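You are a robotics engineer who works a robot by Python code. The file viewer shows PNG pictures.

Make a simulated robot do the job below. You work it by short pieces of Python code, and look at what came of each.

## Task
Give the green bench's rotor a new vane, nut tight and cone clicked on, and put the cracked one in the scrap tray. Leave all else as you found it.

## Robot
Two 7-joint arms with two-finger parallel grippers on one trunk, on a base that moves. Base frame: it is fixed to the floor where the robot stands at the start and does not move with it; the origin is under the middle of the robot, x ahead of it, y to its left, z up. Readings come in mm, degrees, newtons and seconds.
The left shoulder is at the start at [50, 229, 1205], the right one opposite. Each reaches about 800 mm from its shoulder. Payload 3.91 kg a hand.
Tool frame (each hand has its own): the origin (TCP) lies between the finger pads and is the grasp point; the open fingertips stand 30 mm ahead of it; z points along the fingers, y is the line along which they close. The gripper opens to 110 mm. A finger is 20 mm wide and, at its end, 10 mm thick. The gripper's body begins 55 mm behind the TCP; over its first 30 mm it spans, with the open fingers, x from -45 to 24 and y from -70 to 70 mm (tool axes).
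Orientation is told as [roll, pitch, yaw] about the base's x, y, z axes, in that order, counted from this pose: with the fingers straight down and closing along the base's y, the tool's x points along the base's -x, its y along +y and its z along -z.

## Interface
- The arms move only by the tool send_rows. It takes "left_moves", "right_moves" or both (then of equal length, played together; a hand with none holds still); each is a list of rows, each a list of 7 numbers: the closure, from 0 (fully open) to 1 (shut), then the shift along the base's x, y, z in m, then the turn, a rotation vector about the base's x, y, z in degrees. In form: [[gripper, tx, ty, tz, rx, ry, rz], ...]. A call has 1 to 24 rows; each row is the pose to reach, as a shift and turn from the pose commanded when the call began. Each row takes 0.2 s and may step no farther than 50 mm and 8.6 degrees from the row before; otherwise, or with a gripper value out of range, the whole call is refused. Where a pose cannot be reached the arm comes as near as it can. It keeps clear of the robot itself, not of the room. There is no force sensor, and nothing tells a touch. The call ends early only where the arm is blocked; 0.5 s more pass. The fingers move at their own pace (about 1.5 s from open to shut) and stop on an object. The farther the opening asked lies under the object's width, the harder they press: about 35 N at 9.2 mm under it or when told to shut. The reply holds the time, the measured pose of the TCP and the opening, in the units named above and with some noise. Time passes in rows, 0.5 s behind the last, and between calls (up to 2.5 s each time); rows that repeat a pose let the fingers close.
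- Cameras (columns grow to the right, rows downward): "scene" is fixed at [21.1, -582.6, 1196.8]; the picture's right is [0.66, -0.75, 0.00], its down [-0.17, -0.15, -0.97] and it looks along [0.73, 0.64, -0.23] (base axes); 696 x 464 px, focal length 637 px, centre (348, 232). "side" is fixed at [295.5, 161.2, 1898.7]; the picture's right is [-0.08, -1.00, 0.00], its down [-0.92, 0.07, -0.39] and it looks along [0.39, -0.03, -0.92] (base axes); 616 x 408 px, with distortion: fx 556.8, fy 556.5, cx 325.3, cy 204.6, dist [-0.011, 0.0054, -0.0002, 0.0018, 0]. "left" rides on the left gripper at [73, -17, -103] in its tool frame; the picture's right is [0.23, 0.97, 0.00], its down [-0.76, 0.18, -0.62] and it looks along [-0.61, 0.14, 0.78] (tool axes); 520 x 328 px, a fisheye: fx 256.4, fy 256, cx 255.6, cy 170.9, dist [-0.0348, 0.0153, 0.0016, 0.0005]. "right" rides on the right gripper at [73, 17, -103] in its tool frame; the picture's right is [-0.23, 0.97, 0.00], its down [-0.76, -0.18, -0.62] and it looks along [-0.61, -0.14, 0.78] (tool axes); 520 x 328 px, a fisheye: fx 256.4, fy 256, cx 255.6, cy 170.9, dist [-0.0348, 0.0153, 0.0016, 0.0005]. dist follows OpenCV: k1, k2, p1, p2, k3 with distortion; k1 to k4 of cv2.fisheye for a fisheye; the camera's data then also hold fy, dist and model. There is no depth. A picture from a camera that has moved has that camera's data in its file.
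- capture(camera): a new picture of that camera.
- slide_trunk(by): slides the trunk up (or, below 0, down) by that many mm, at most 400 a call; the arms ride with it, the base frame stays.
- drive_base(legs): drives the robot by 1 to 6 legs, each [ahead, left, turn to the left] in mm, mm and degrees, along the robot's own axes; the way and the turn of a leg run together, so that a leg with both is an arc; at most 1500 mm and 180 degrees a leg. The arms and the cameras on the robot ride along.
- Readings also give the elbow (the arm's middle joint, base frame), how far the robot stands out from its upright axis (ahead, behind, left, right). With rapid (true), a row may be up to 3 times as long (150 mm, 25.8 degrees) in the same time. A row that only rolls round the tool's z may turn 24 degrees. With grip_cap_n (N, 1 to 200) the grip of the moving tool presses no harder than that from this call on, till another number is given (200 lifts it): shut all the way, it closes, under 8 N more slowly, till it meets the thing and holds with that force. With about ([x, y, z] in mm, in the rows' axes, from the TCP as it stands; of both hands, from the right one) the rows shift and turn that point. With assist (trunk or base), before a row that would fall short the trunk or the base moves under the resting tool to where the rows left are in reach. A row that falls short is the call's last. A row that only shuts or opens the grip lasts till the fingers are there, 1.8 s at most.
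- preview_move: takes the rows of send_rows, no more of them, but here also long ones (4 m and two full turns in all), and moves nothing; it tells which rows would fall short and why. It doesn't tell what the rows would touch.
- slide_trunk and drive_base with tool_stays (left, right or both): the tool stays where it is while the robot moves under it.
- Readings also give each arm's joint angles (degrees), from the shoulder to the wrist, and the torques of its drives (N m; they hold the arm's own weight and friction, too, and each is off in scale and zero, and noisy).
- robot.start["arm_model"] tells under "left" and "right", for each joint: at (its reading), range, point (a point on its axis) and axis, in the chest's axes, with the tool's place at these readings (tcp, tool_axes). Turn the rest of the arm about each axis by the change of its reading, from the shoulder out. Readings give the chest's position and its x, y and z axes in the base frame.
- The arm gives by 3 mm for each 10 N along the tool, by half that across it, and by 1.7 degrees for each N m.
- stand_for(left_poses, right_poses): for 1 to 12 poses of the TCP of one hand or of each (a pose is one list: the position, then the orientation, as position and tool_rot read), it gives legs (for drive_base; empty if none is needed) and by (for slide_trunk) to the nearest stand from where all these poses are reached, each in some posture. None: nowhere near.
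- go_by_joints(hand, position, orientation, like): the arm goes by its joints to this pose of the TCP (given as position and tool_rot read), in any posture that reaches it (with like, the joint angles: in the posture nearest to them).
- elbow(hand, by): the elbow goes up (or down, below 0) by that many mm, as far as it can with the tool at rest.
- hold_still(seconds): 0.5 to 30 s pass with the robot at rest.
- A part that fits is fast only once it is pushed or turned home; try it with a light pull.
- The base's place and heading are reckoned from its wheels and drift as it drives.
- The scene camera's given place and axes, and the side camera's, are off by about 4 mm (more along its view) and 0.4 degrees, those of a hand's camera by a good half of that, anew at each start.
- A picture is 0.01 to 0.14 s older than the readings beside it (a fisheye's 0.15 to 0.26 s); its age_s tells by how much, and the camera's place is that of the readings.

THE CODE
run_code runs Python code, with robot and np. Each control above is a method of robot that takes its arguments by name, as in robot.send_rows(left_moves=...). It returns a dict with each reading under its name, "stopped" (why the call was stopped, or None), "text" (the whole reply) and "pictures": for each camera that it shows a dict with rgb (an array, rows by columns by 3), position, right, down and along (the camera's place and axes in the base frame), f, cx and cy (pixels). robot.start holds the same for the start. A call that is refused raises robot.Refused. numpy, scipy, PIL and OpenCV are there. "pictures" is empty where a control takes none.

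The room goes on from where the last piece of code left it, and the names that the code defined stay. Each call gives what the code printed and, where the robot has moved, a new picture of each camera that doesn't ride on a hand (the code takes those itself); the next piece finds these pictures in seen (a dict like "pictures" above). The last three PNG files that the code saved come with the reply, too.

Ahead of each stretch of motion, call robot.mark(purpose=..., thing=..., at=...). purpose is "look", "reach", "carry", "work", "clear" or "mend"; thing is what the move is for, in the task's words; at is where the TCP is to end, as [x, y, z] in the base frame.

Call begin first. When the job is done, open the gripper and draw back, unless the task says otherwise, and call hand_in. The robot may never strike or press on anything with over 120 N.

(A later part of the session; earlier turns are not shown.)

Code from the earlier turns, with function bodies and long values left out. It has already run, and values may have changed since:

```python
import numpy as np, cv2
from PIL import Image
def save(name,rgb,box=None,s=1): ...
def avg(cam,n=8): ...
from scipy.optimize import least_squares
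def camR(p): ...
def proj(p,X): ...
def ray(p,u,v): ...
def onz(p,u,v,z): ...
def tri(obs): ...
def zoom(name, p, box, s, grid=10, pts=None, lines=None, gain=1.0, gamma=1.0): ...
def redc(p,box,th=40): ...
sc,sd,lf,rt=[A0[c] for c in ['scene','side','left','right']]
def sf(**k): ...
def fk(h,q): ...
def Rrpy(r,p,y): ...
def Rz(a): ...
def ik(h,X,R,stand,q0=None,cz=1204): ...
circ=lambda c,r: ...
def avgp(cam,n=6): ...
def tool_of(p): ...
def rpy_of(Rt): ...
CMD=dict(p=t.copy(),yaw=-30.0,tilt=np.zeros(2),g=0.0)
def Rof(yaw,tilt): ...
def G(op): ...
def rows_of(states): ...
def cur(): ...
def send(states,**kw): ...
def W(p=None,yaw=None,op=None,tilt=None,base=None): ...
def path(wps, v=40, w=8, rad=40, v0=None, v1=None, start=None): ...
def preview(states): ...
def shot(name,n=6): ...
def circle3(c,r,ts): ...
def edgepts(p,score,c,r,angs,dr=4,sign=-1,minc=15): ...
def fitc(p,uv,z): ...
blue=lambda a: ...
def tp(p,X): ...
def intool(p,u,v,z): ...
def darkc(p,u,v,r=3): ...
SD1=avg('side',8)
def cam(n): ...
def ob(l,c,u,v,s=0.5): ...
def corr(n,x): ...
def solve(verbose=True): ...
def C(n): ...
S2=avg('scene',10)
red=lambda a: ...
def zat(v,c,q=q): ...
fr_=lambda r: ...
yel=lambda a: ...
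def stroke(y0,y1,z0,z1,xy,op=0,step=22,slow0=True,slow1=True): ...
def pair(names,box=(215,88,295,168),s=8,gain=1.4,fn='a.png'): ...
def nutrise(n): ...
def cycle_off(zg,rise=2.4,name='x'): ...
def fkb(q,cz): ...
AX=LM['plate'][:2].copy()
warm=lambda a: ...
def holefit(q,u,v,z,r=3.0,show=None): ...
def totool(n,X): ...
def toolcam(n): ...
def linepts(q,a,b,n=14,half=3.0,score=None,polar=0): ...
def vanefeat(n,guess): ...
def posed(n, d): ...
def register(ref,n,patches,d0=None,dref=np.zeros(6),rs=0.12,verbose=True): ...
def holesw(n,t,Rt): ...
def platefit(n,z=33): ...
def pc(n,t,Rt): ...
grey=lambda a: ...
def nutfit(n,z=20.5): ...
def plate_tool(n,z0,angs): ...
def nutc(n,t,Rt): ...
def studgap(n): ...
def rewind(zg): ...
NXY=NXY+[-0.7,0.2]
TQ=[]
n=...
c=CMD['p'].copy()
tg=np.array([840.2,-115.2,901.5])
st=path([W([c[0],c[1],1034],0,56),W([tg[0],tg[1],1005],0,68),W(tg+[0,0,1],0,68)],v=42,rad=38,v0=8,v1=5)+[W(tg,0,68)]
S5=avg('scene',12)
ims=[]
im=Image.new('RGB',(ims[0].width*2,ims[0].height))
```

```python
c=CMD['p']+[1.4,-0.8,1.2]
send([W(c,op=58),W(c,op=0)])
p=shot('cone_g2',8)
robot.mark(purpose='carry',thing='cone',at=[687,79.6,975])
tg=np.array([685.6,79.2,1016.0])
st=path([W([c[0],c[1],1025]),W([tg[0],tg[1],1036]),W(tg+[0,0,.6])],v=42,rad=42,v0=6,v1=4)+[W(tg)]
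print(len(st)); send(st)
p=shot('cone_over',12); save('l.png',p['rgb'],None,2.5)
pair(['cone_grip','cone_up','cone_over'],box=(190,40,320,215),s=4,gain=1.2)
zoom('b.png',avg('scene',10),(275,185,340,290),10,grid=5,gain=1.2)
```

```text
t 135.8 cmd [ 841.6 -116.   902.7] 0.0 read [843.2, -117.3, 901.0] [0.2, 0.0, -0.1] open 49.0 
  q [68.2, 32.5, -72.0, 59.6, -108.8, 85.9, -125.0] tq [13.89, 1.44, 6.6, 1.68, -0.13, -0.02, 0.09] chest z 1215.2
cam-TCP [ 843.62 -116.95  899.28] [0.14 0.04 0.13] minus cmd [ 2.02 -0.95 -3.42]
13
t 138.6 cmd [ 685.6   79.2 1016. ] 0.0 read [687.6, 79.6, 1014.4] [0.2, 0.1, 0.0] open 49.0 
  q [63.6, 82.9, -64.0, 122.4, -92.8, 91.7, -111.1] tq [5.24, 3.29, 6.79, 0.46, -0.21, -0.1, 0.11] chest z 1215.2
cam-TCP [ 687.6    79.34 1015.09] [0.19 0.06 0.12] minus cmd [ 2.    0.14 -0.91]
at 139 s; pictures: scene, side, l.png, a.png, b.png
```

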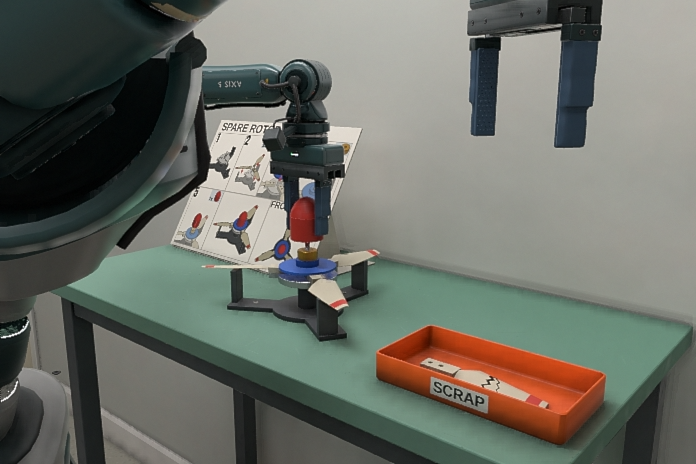

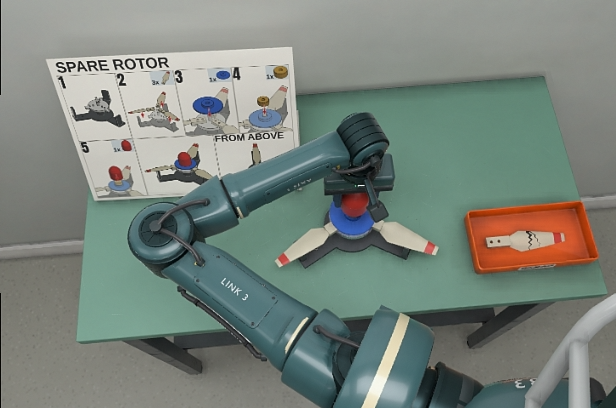

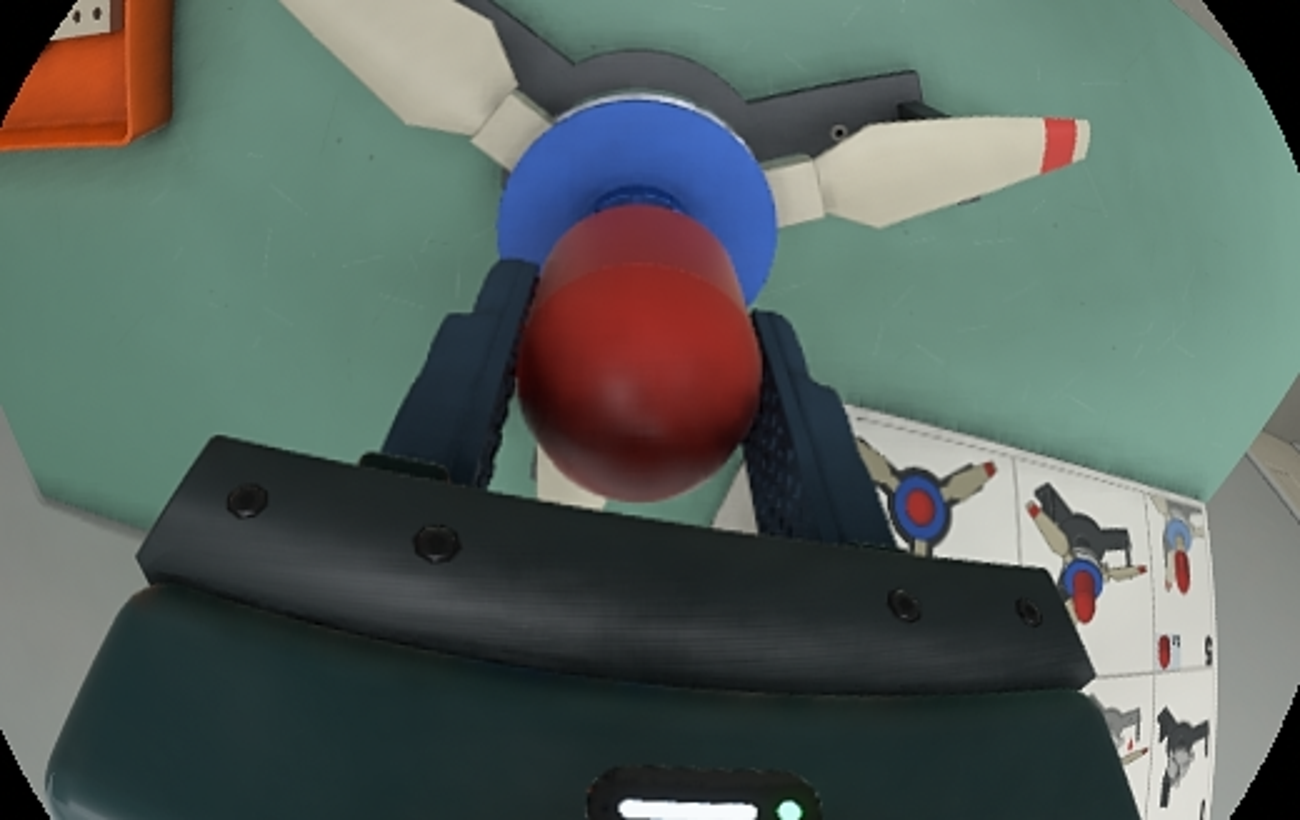

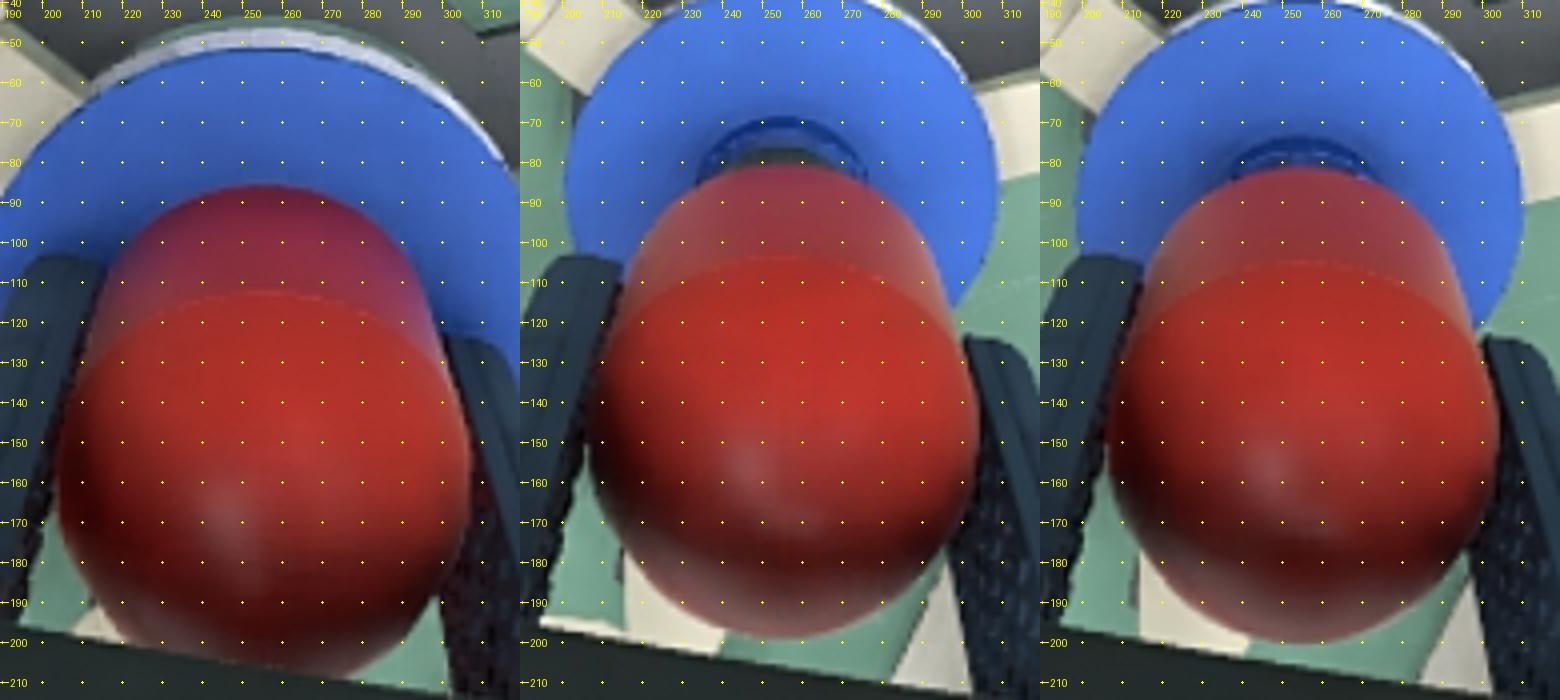

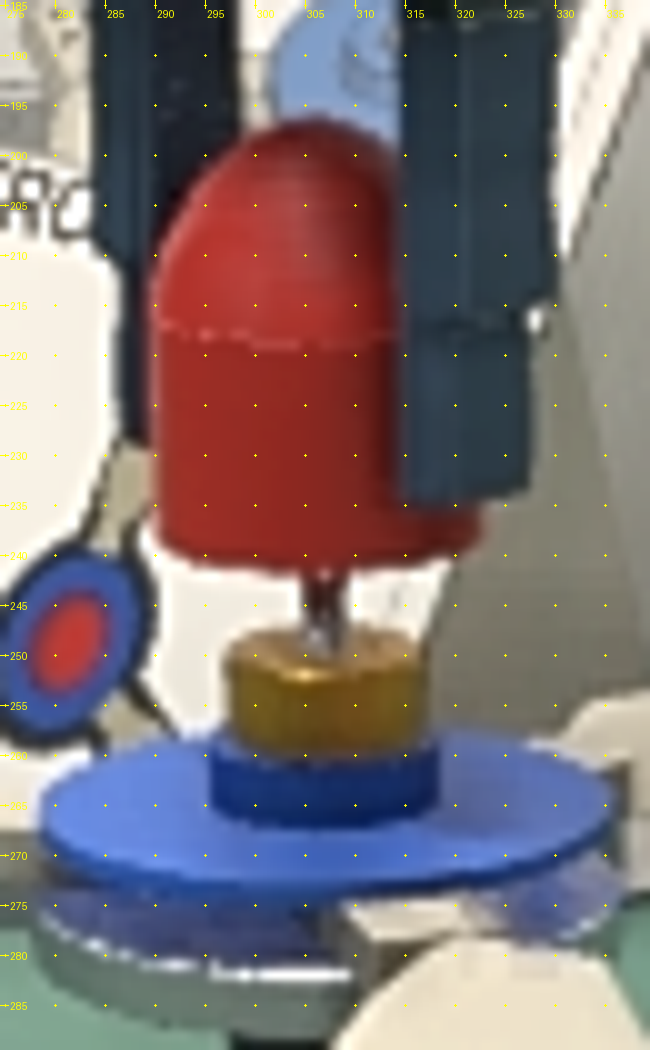

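```python
an2=np.r_[-95:-55:3,55:76:3]
for n,z in (('cone_grip',33),('cone_up',92),('cone_over',82)):
    print(n,plate_tool(n,z,np.r_[-85:61:4] if n!='cone_grip' else np.r_[-85:56:4]))
rg=lambda a:a[...,0]-a[...,1]
def conefit(n,z):
    q=toolcam(n); uv=edgepts(q,rg,[0,0,z],25,np.r_[-70:46:4],dr=4,minc=15); X=np.array([onz(q,u,v,z) for u,v in uv])
    s=least_squares(lambda a:np.hypot(*(X[:,:2]-a).T)-25.1,[0,0],loss='soft_l1',f_scale=.3); return s.x,s.fun.std().round(2),fitc(q,uv,z)
print(conefit('cone_grip',33),conefit('cone_up',42.3),conefit('cone_down',42.3),conefit('cone_g2',42),conefit('cone_over',42),sep='\n')
qs=C('sc'); dv=(AX-qs['position'][:2]); dv/=np.linalg.norm(dv)
print('rim',zat(241.8,AX-25*dv,qs),'seated',zat(267.7,AX-25*dv,qs),'apex',zat(196.4,AX,qs),zat(222.5,AX,qs))
```

```text
cone_grip (array([ 1.55, -0.13, 34.24]), np.float64(0.09), 36)
cone_up (array([ 1.44, -0.54, 93.66]), np.float64(0.1), 37)
cone_over (array([ 0.01, -0.61, 85.29]), np.float64(0.07), 37)
(array([0.87, 0.1 ]), np.float64(0.05), (array([ 1.08,  0.05, 24.91]), np.float64(0.038504054053479356)))
(array([0.9 , 0.16]), np.float64(0.08), (array([ 1.26,  0.07, 24.79]), np.float64(0.06309148816281147)))
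(array([0.8 , 0.22]), np.float64(0.07), (array([ 1.13,  0.13, 24.81]), np.float64(0.04676595897520007)))
(array([0.36, 0.07]), np.float64(0.06), (array([ 0.64, -0.  , 24.85]), np.float64(0.04603243084912772)))
(array([ 0.48, -0.01]), np.float64(0.07), (array([ 0.79, -0.09, 24.82]), np.float64(0.0438872520901692)))
rim 973.9845454588408 seated 934.4581859680886 apex 1037.212908834093 997.6052978261988
at 139 s; pictures: none, as the robot has not moved
```

```python
c=CMD['p']+[0.8,-0.2,0]; CZ=c[2]-39.6
send([W([c[0],c[1],z]) for z in (1013,1006,997,989,983,979,CZ,CZ-1)])
p=shot('cone_in',10)
print(plate_tool('cone_in',44,np.r_[-85:56:4]),conefit('cone_in',42))
S=avg('scene',10)
zoom('b.png',S,(275,205,340,290),12,grid=5,gain=1.2)
pair(['cone_grip','cone_in'],box=(170,35,340,215),s=4,gain=1.2)
```

```text
t 140.3 cmd [686.4  79.  975.4] 0.0 read [687.4, 79.1, 975.3] [0.2, 0.0, 0.0] open 49.0 
  q [59.0, 82.3, -66.8, 121.5, -97.4, 85.8, -111.2] tq [5.01, 2.88, 6.8, 1.07, 0.3, 0.15, 0.04] chest z 1215.2
cam-TCP [688.04  79.98 974.38] [ 0.19 -0.01  0.07] minus cmd [ 1.64  0.98 -1.02]
(array([ 0.78, -0.3 , 44.51]), np.float64(0.11), 36) (array([0.41, 0.02]), np.float64(0.06), (array([ 0.57, -0.02, 24.96]), np.float64(0.05037738262841197)))
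at 140 s; pictures: scene, side, b.png, a.png
```

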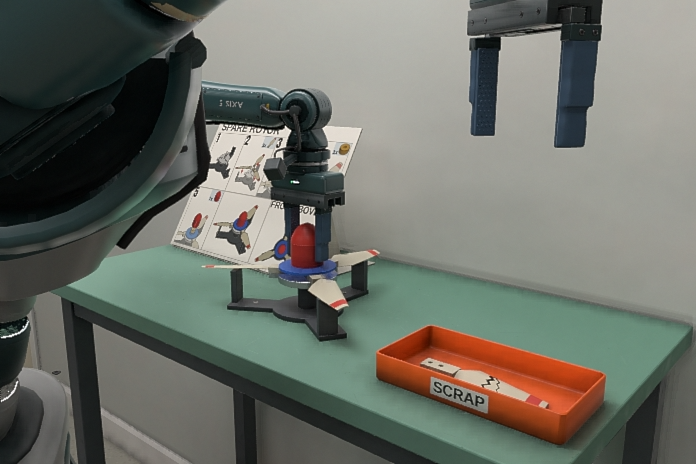

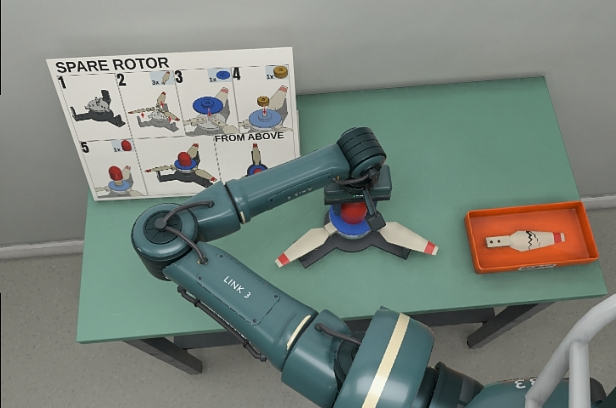

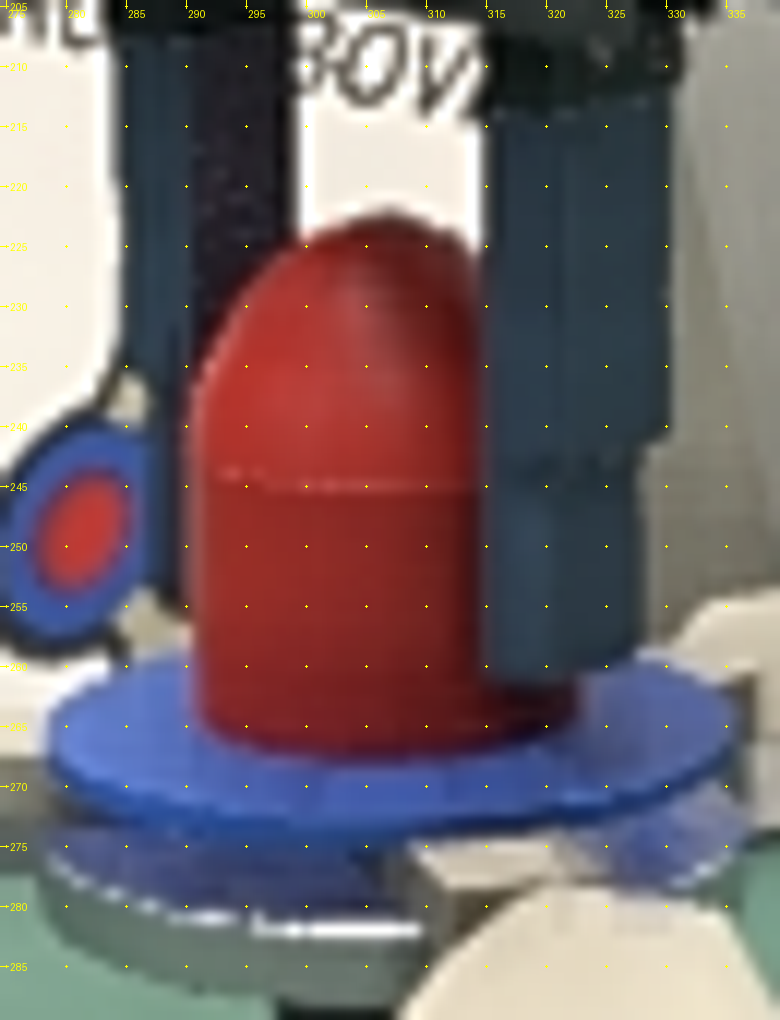

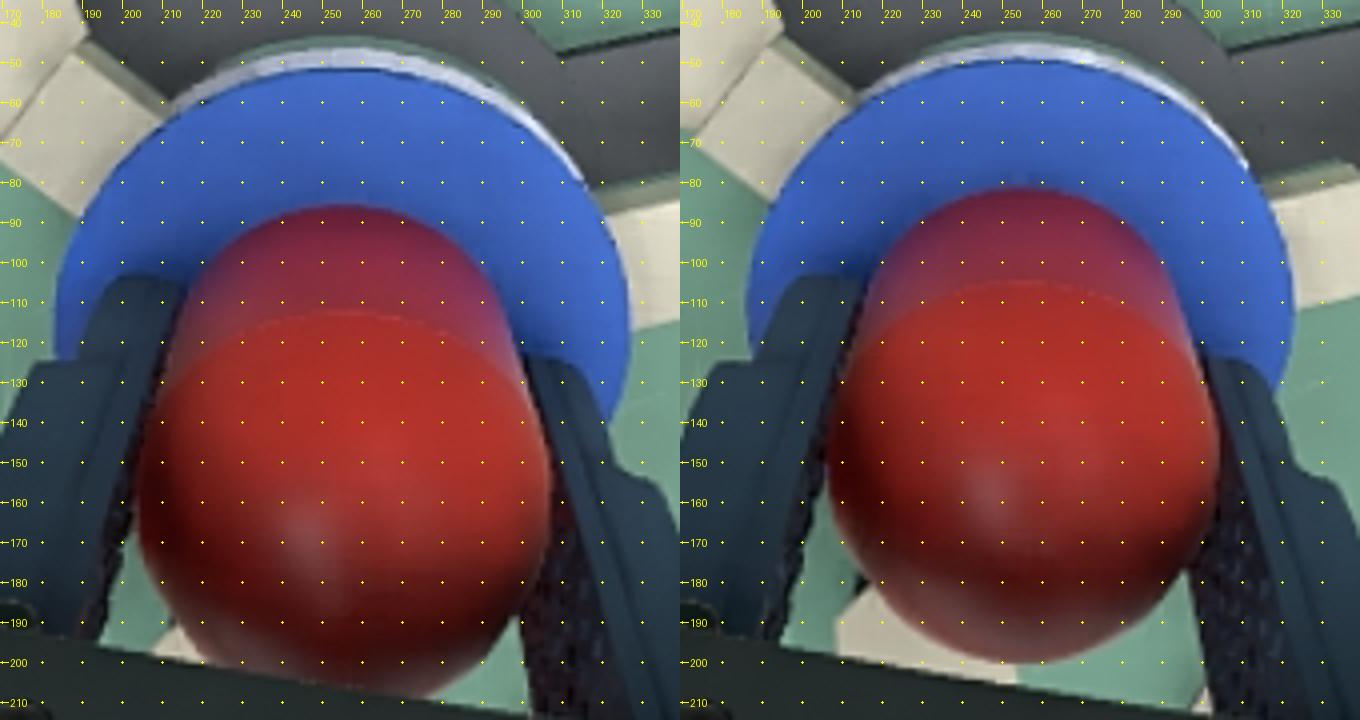

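```python
robot.mark(purpose='work',thing='cone',at=[687,79.6,973])
c=CMD['p'].copy()
send([W(c+[0,0,dz]) for dz in (-2.5,-5.5,-8,-10,-10.5)])
p=shot('cone_press',10)
print(plate_tool('cone_press',42,np.r_[-85:56:4]),conefit('cone_press',42))
S=avg('scene',10)
zoom('b.png',S,(275,205,340,290),12,grid=5,gain=1.2)
pair(['cone_in','cone_press'],box=(170,35,340,215),s=4,gain=1.2)
```

```text
t 141.3 cmd [686.4  79.  964.9] 0.0 read [687.4, 79.1, 975.3] [0.2, -0.1, 0.0] open 49.0 
  q [58.7, 82.2, -66.8, 121.1, -97.5, 85.6, -111.5] tq [-1.73, 2.13, 0.37, 0.18, -0.05, -0.51, 0.07] chest z 1214.4
cam-TCP [687.98  80.03 974.37] [ 0.16 -0.09  0.08] minus cmd [1.58 1.03 9.47]
(array([ 1.38, -0.26, 43.67]), np.float64(0.09), 36) (array([0.41, 0.01]), np.float64(0.05), (array([ 0.61, -0.04, 24.92]), np.float64(0.03986520689659571)))
at 141 s; pictures: scene, side, b.png, a.png
```

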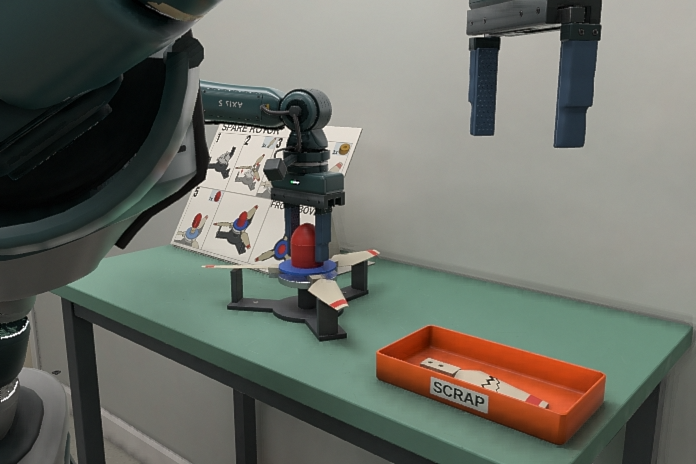

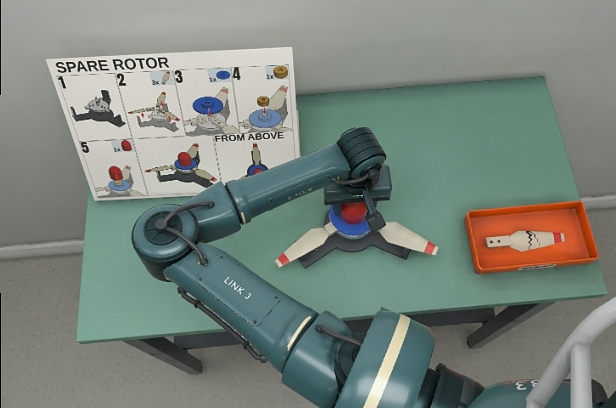

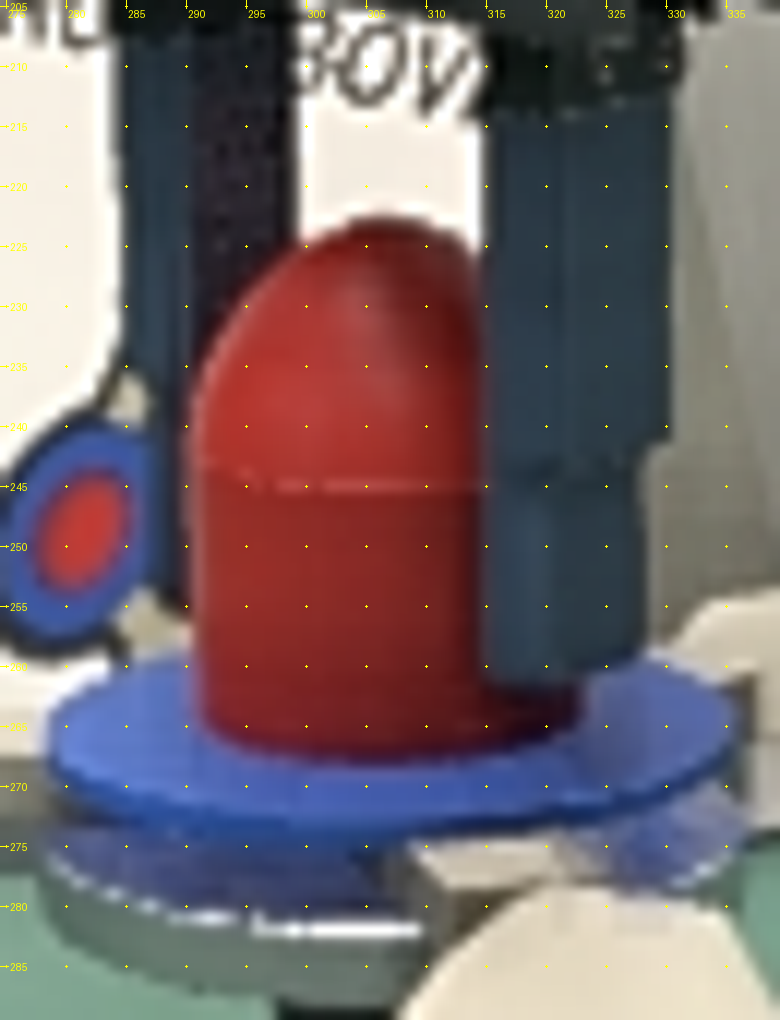

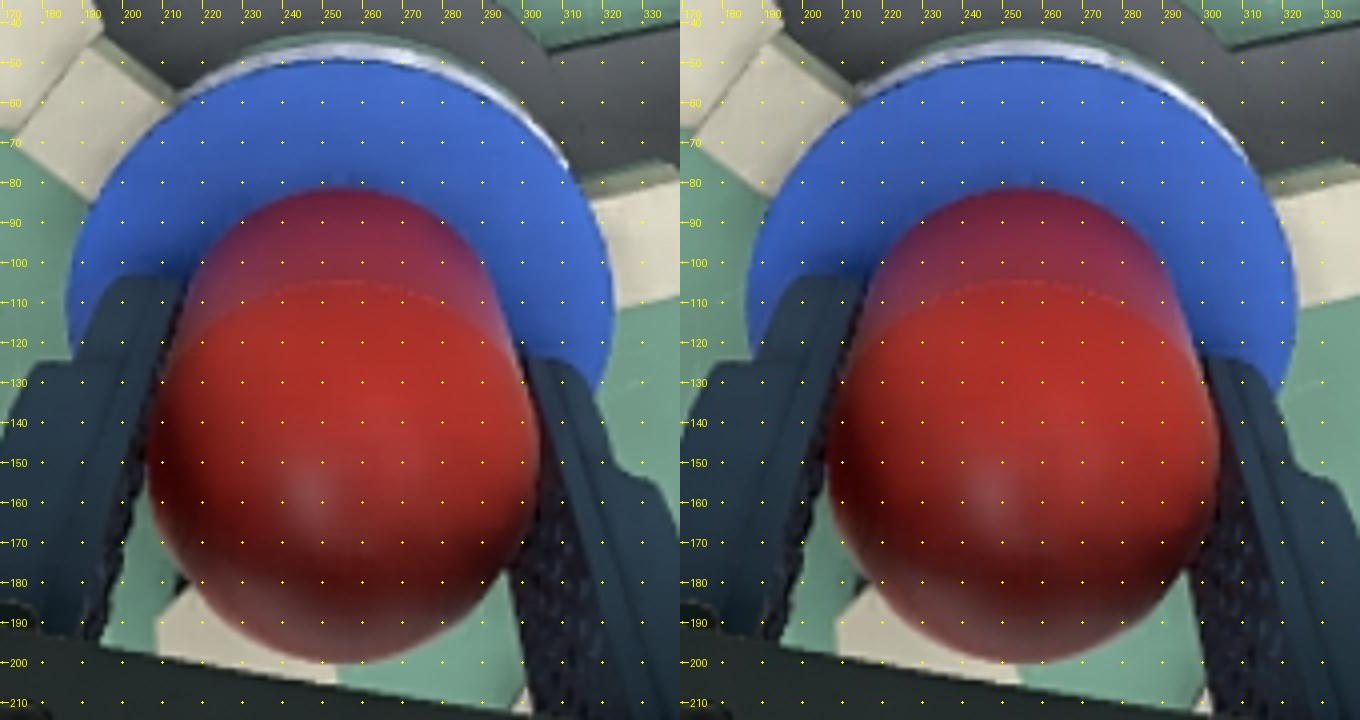

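```python
c=CMD['p'].copy()
send([W([c[0],c[1],z]) for z in (971,976.5,979.2,979.8)])
p=shot('cone_pull',10)
print(plate_tool('cone_pull',44,np.r_[-85:56:4]),conefit('cone_pull',42))
S=avg('scene',10)
zoom('b.png',S,(275,205,340,290),12,grid=5,gain=1.2)
pair(['cone_press','cone_pull'],box=(170,35,340,215),s=4,gain=1.2)
```

```text
t 142.4 cmd [686.4  79.  979.8] 0.0 read [688.3, 79.2, 979.1] [0.2, 0.0, -0.1] open 49.0 
  q [59.2, 82.4, -66.2, 121.6, -97.0, 86.4, -111.3] tq [5.69, 3.71, 6.94, 0.23, -0.09, 0.03, 0.03] chest z 1214.4
cam-TCP [688.29  79.8  980.07] [0.21 0.07 0.06] minus cmd [1.89 0.8  0.27]
(array([ 1.67, -0.18, 44.58]), np.float64(0.1), 36) (array([0.43, 0.05]), np.float64(0.06), (array([ 0.7 , -0.02, 24.86]), np.float64(0.04825591156430169)))
at 142 s; pictures: scene, side, b.png, a.png
```

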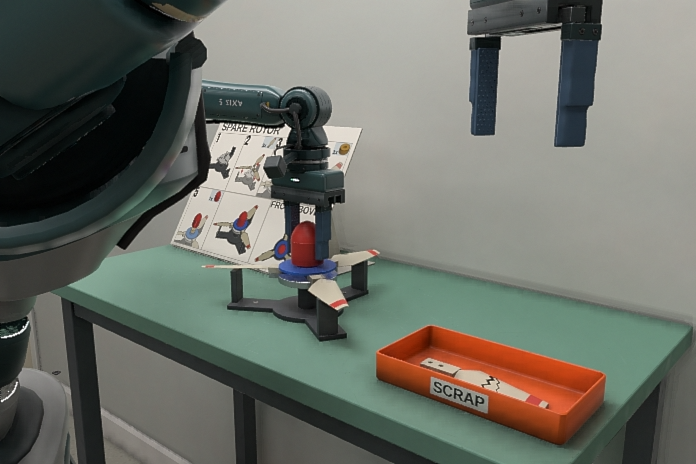

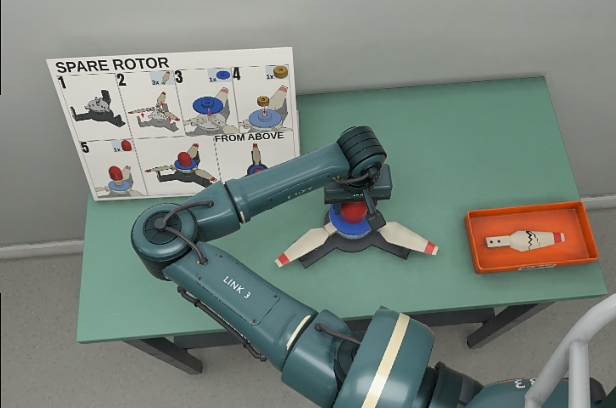

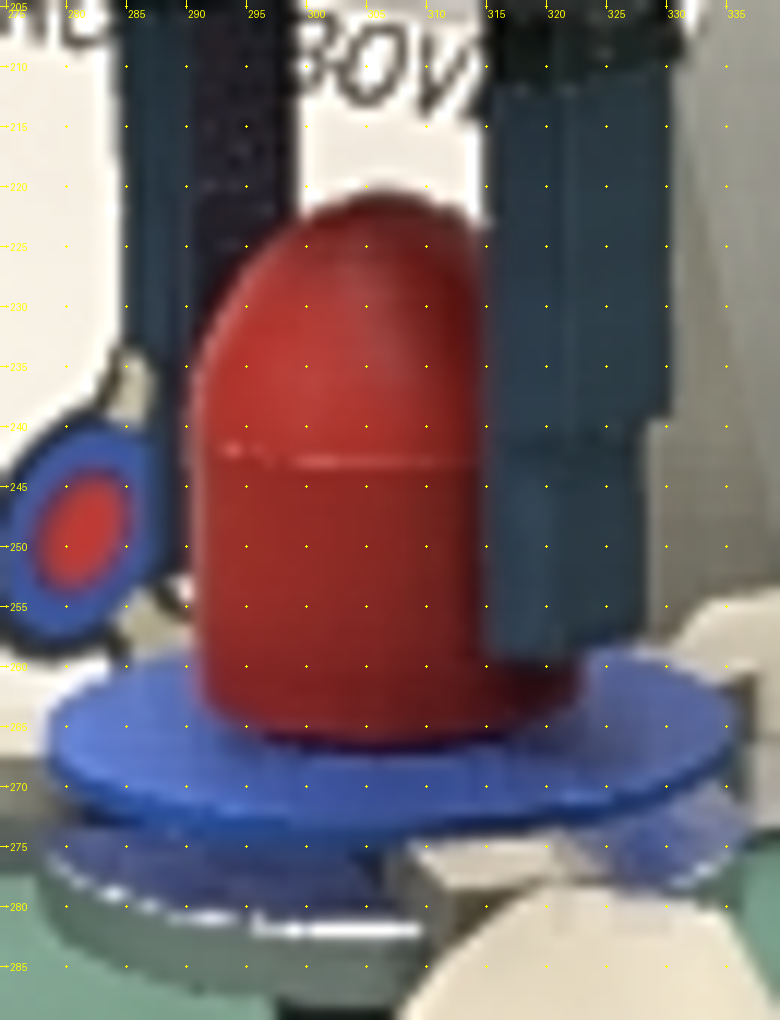

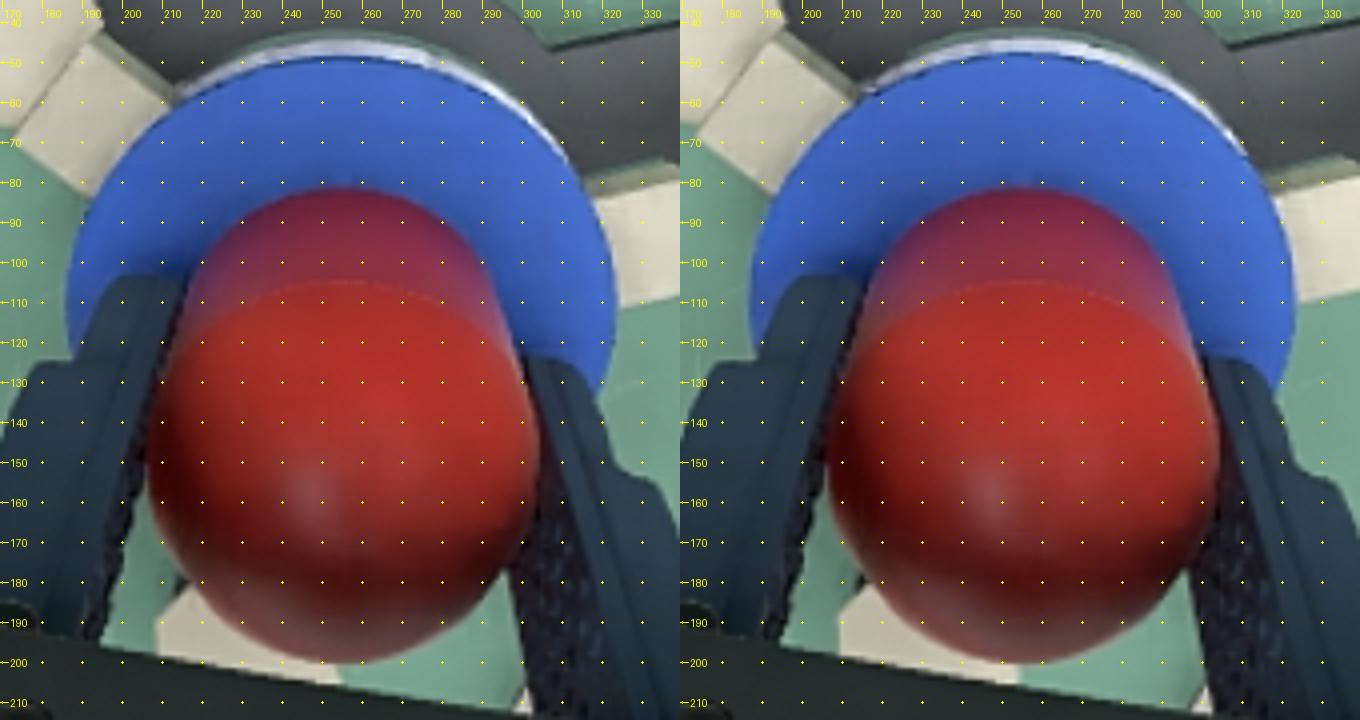

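```python
c=CMD['p'].copy()
send([W([c[0],c[1],z]) for z in (976,970,965,961,958,956.5,956.5)])
p=shot('cone_press2',10)
print(plate_tool('cone_press2',42,np.r_[-85:56:4]),conefit('cone_press2',42))
S=avg('scene',10)
zoom('b.png',S,(275,205,340,290),12,grid=5,gain=1.2)
pair(['cone_press','cone_press2'],box=(170,35,340,215),s=4,gain=1.2)
```

```text
t 143.8 cmd [686.4  79.  956.5] 0.0 read [688.0, 78.5, 974.4] [0.1, -0.2, 0.1] open 49.0 
  q [58.3, 82.0, -66.4, 120.8, -97.7, 85.6, -111.6] tq [-5.16, -1.27, -3.06, -0.95, -0.57, -2.17, 0.1] chest z 1215.0
cam-TCP [686.74  79.08 974.25] [ 0.09 -0.17  0.06] minus cmd [ 0.34  0.08 17.75]
(array([ 1.55, -0.18, 43.22]), np.float64(0.09), 36) (array([0.48, 0.05]), np.float64(0.04), (array([ 0.63,  0.01, 24.97]), np.float64(0.036060447425458754)))
at 144 s; pictures: scene, side, b.png, a.png
```

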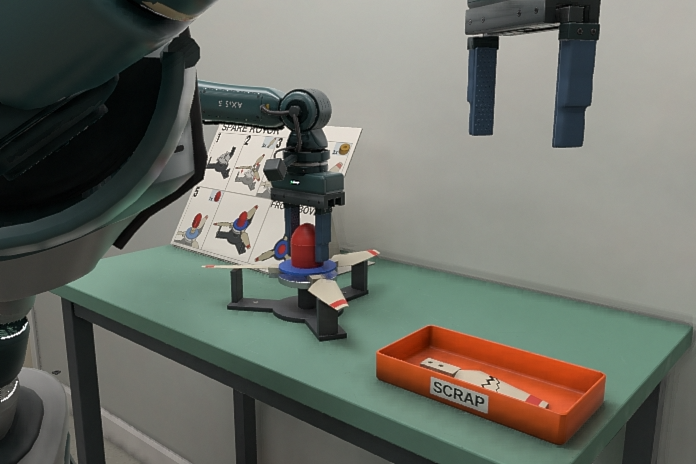

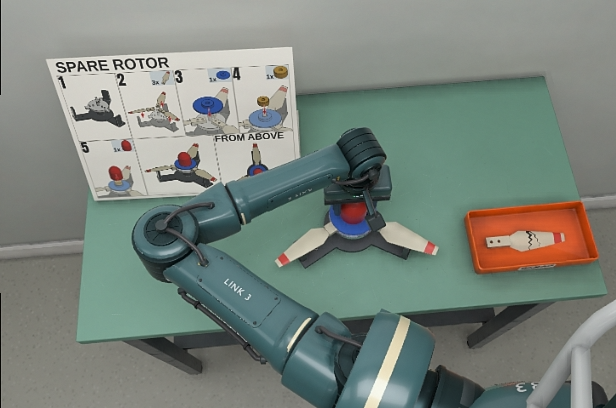

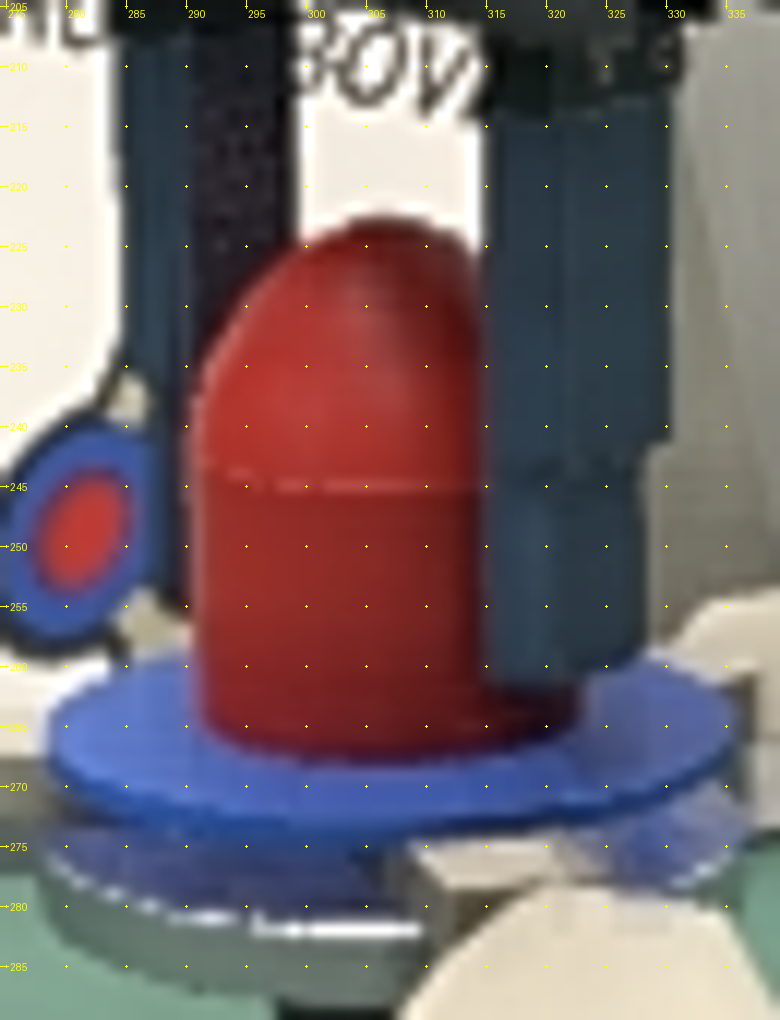

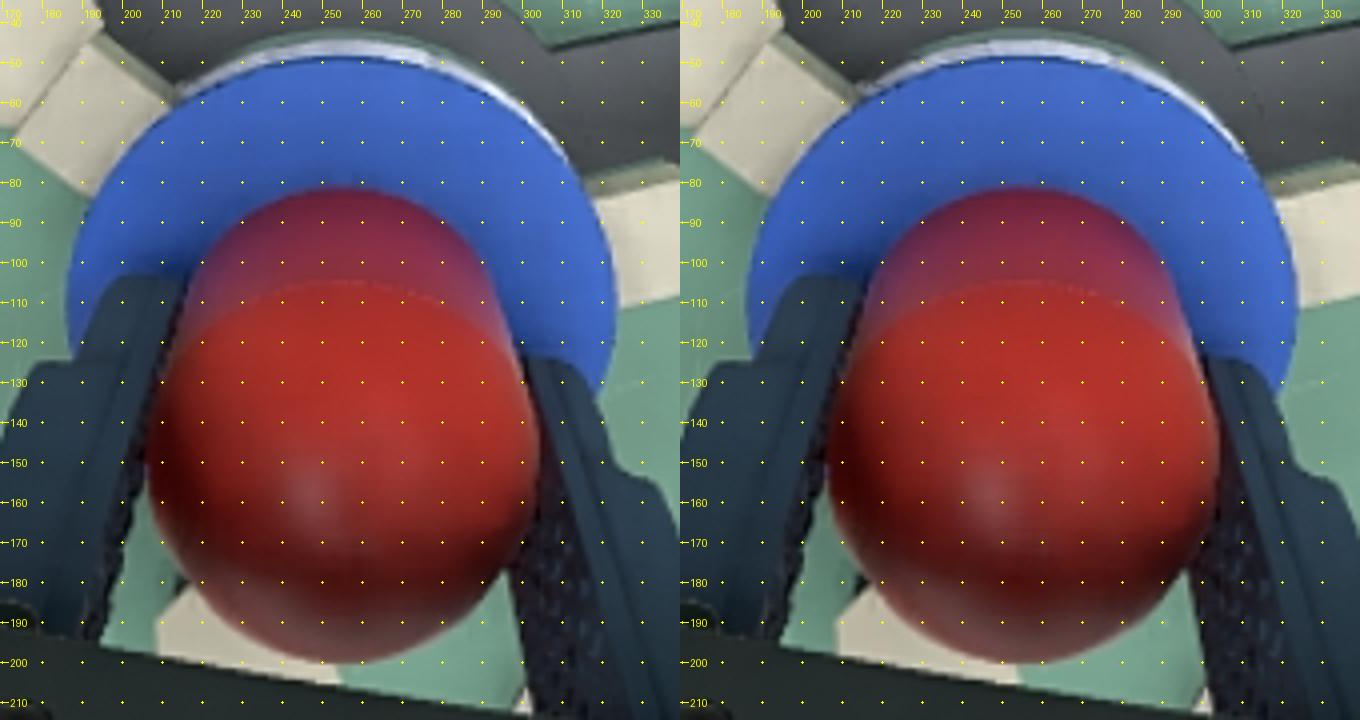

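```python
c=CMD['p'].copy()
send([W([c[0],c[1],z]) for z in (964,972,977,979.4,979.8)])
p=shot('cone_pull2',10)
print(plate_tool('cone_pull2',44,np.r_[-85:56:4]),conefit('cone_pull2',42))
S=avg('scene',10)
zoom('b.png',S,(275,205,340,290),12,grid=5,gain=1.2)
```

```text
t 145.0 cmd [686.4  79.  979.8] 0.0 read [688.0, 78.5, 974.4] [0.1, -0.2, 0.1] open 49.0 
  q [58.3, 82.4, -66.0, 121.8, -97.6, 85.8, -111.0] tq [7.25, 3.67, 8.56, 1.47, 0.54, 0.04, 0.0] chest z 1213.5
cam-TCP [686.83  79.14 974.27] [ 0.07 -0.11  0.05] minus cmd [ 0.43  0.14 -5.53]
(array([ 1.54, -0.18, 43.33]), np.float64(0.1), 36) (array([0.52, 0.06]), np.float64(0.04), (array([ 0.68,  0.02, 24.96]), np.float64(0.033073463991927454)))
at 145 s; pictures: scene, side, b.png
```

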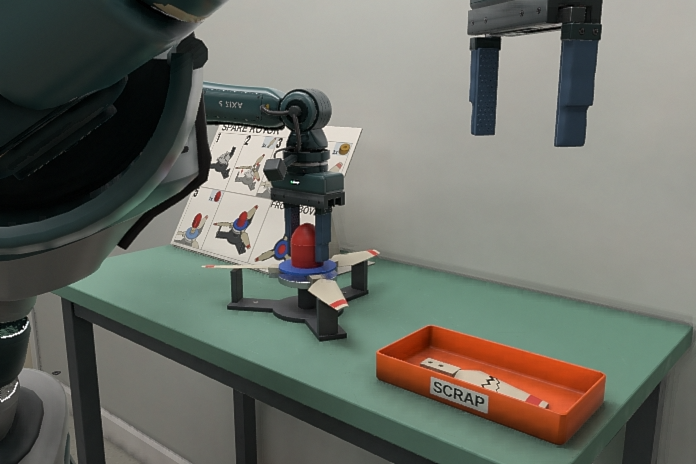

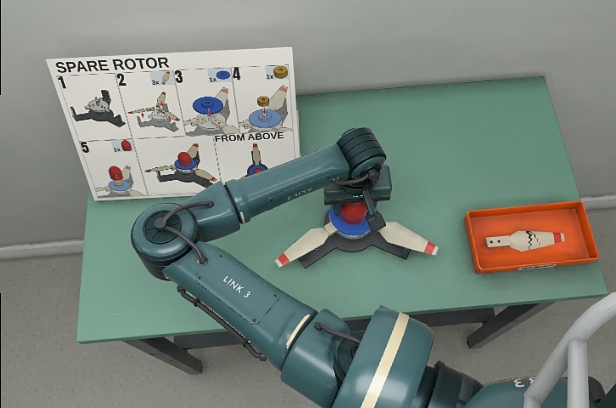

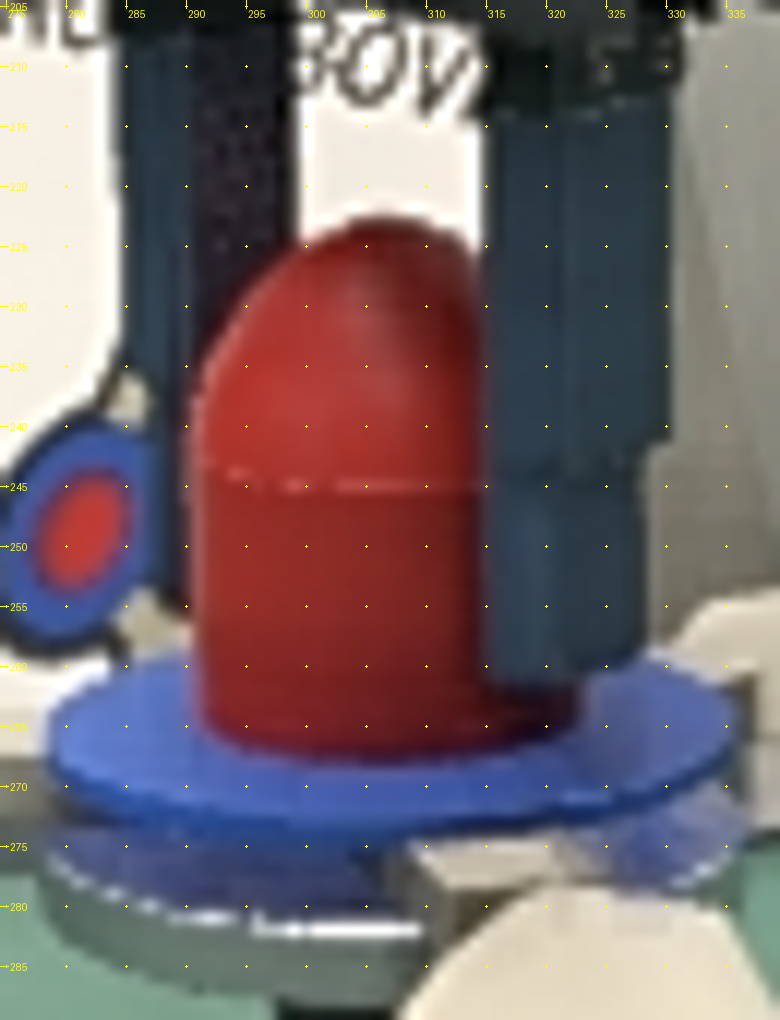

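```python
robot.mark(purpose='clear',thing='cone',at=[680,50,1140])
c=CMD['p'].copy(); c[2]=976.5
st=[W(c,op=72)]
st+=path([W([c[0],c[1],1060],0,90),W([678,50,1140],0,110)],v=40,rad=30,v0=10,start=st[0])
o=send(st)
r=robot.hold_still(seconds=1.0); print(r['text'])
SF=avg('scene',10); DF=avg('side',10); LF=avg('left',8)
def side_by(fn,A,B,box,s):
    ims=[]
    for S in (A,B):
        zoom('t_.jpg',S,box,s,grid=0); ims.append(Image.open('t_.jpg').copy())
    im=Image.new('RGB',(ims[0].width*2,ims[0].height)); im.paste(ims[0],(0,0)); im.paste(ims[1],(ims[0].width,0)); im.save(fn)
side_by('a.png',sc,SF,(195,210,385,345),4)
side_by('b.png',SD1,DF,(265,110,615,290),2)
save('l.png',LF['rgb'],None,2)
```

```text
t 147.1 cmd [ 678.   50. 1140.] 0.0 read [678.0, 50.9, 1140.1] [0.0, 0.0, 0.0] open 110.2 
  q [79.8, 73.3, -54.8, 119.1, -79.7, 113.5, -102.9] tq [6.77, 1.18, 6.93, -0.69, -0.02, 0.02, 0.09] chest z 1214.3
time_s: 148.1
left_position: [677.9, 51.2, 1139.9]
left_tool_rot: [0.0, 0.0, 0.1]
left_opening: 110.2
left_joint angles: [79.7, 73.4, -54.8, 119.1, -79.7, 113.5, -102.9]
left_joint torques: [6.38, 1.21, 6.61, -0.73, -0.09, -0.06, 0.07]
left_elbow: [596.1, 315.8, 1205.8]
right_position: [504.3, -345.5, 1186.0]
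right_tool_rot: [-0.1, 0.0, -30.1]
right_opening: 110.1
right_joint angles: [124.6, 30.5, -102.4, 102.6, -60.0, 89.6, -111.2]
right_joint torques: [16.71, -0.12, 6.24, -2.96, -0.04, -0.01, -0.02]
right_elbow: [258.9, -519.3, 1366.9]
trunk travel left (down, up): [-434.0, 69.0]
robot x, y, heading: [197.4, -64.4, -30.2]
stands out: [451.0, 295.0, 590.0, 432.0]
chest position: [201.6, -58.7, 1214.3]
chest axes: [[0.8649, -0.5019, 0.0], [0.5019, 0.8649, 0.0], [0.0, 0.0, 1.0]]
at 148 s; pictures: scene, side, a.png, b.png, l.png
```

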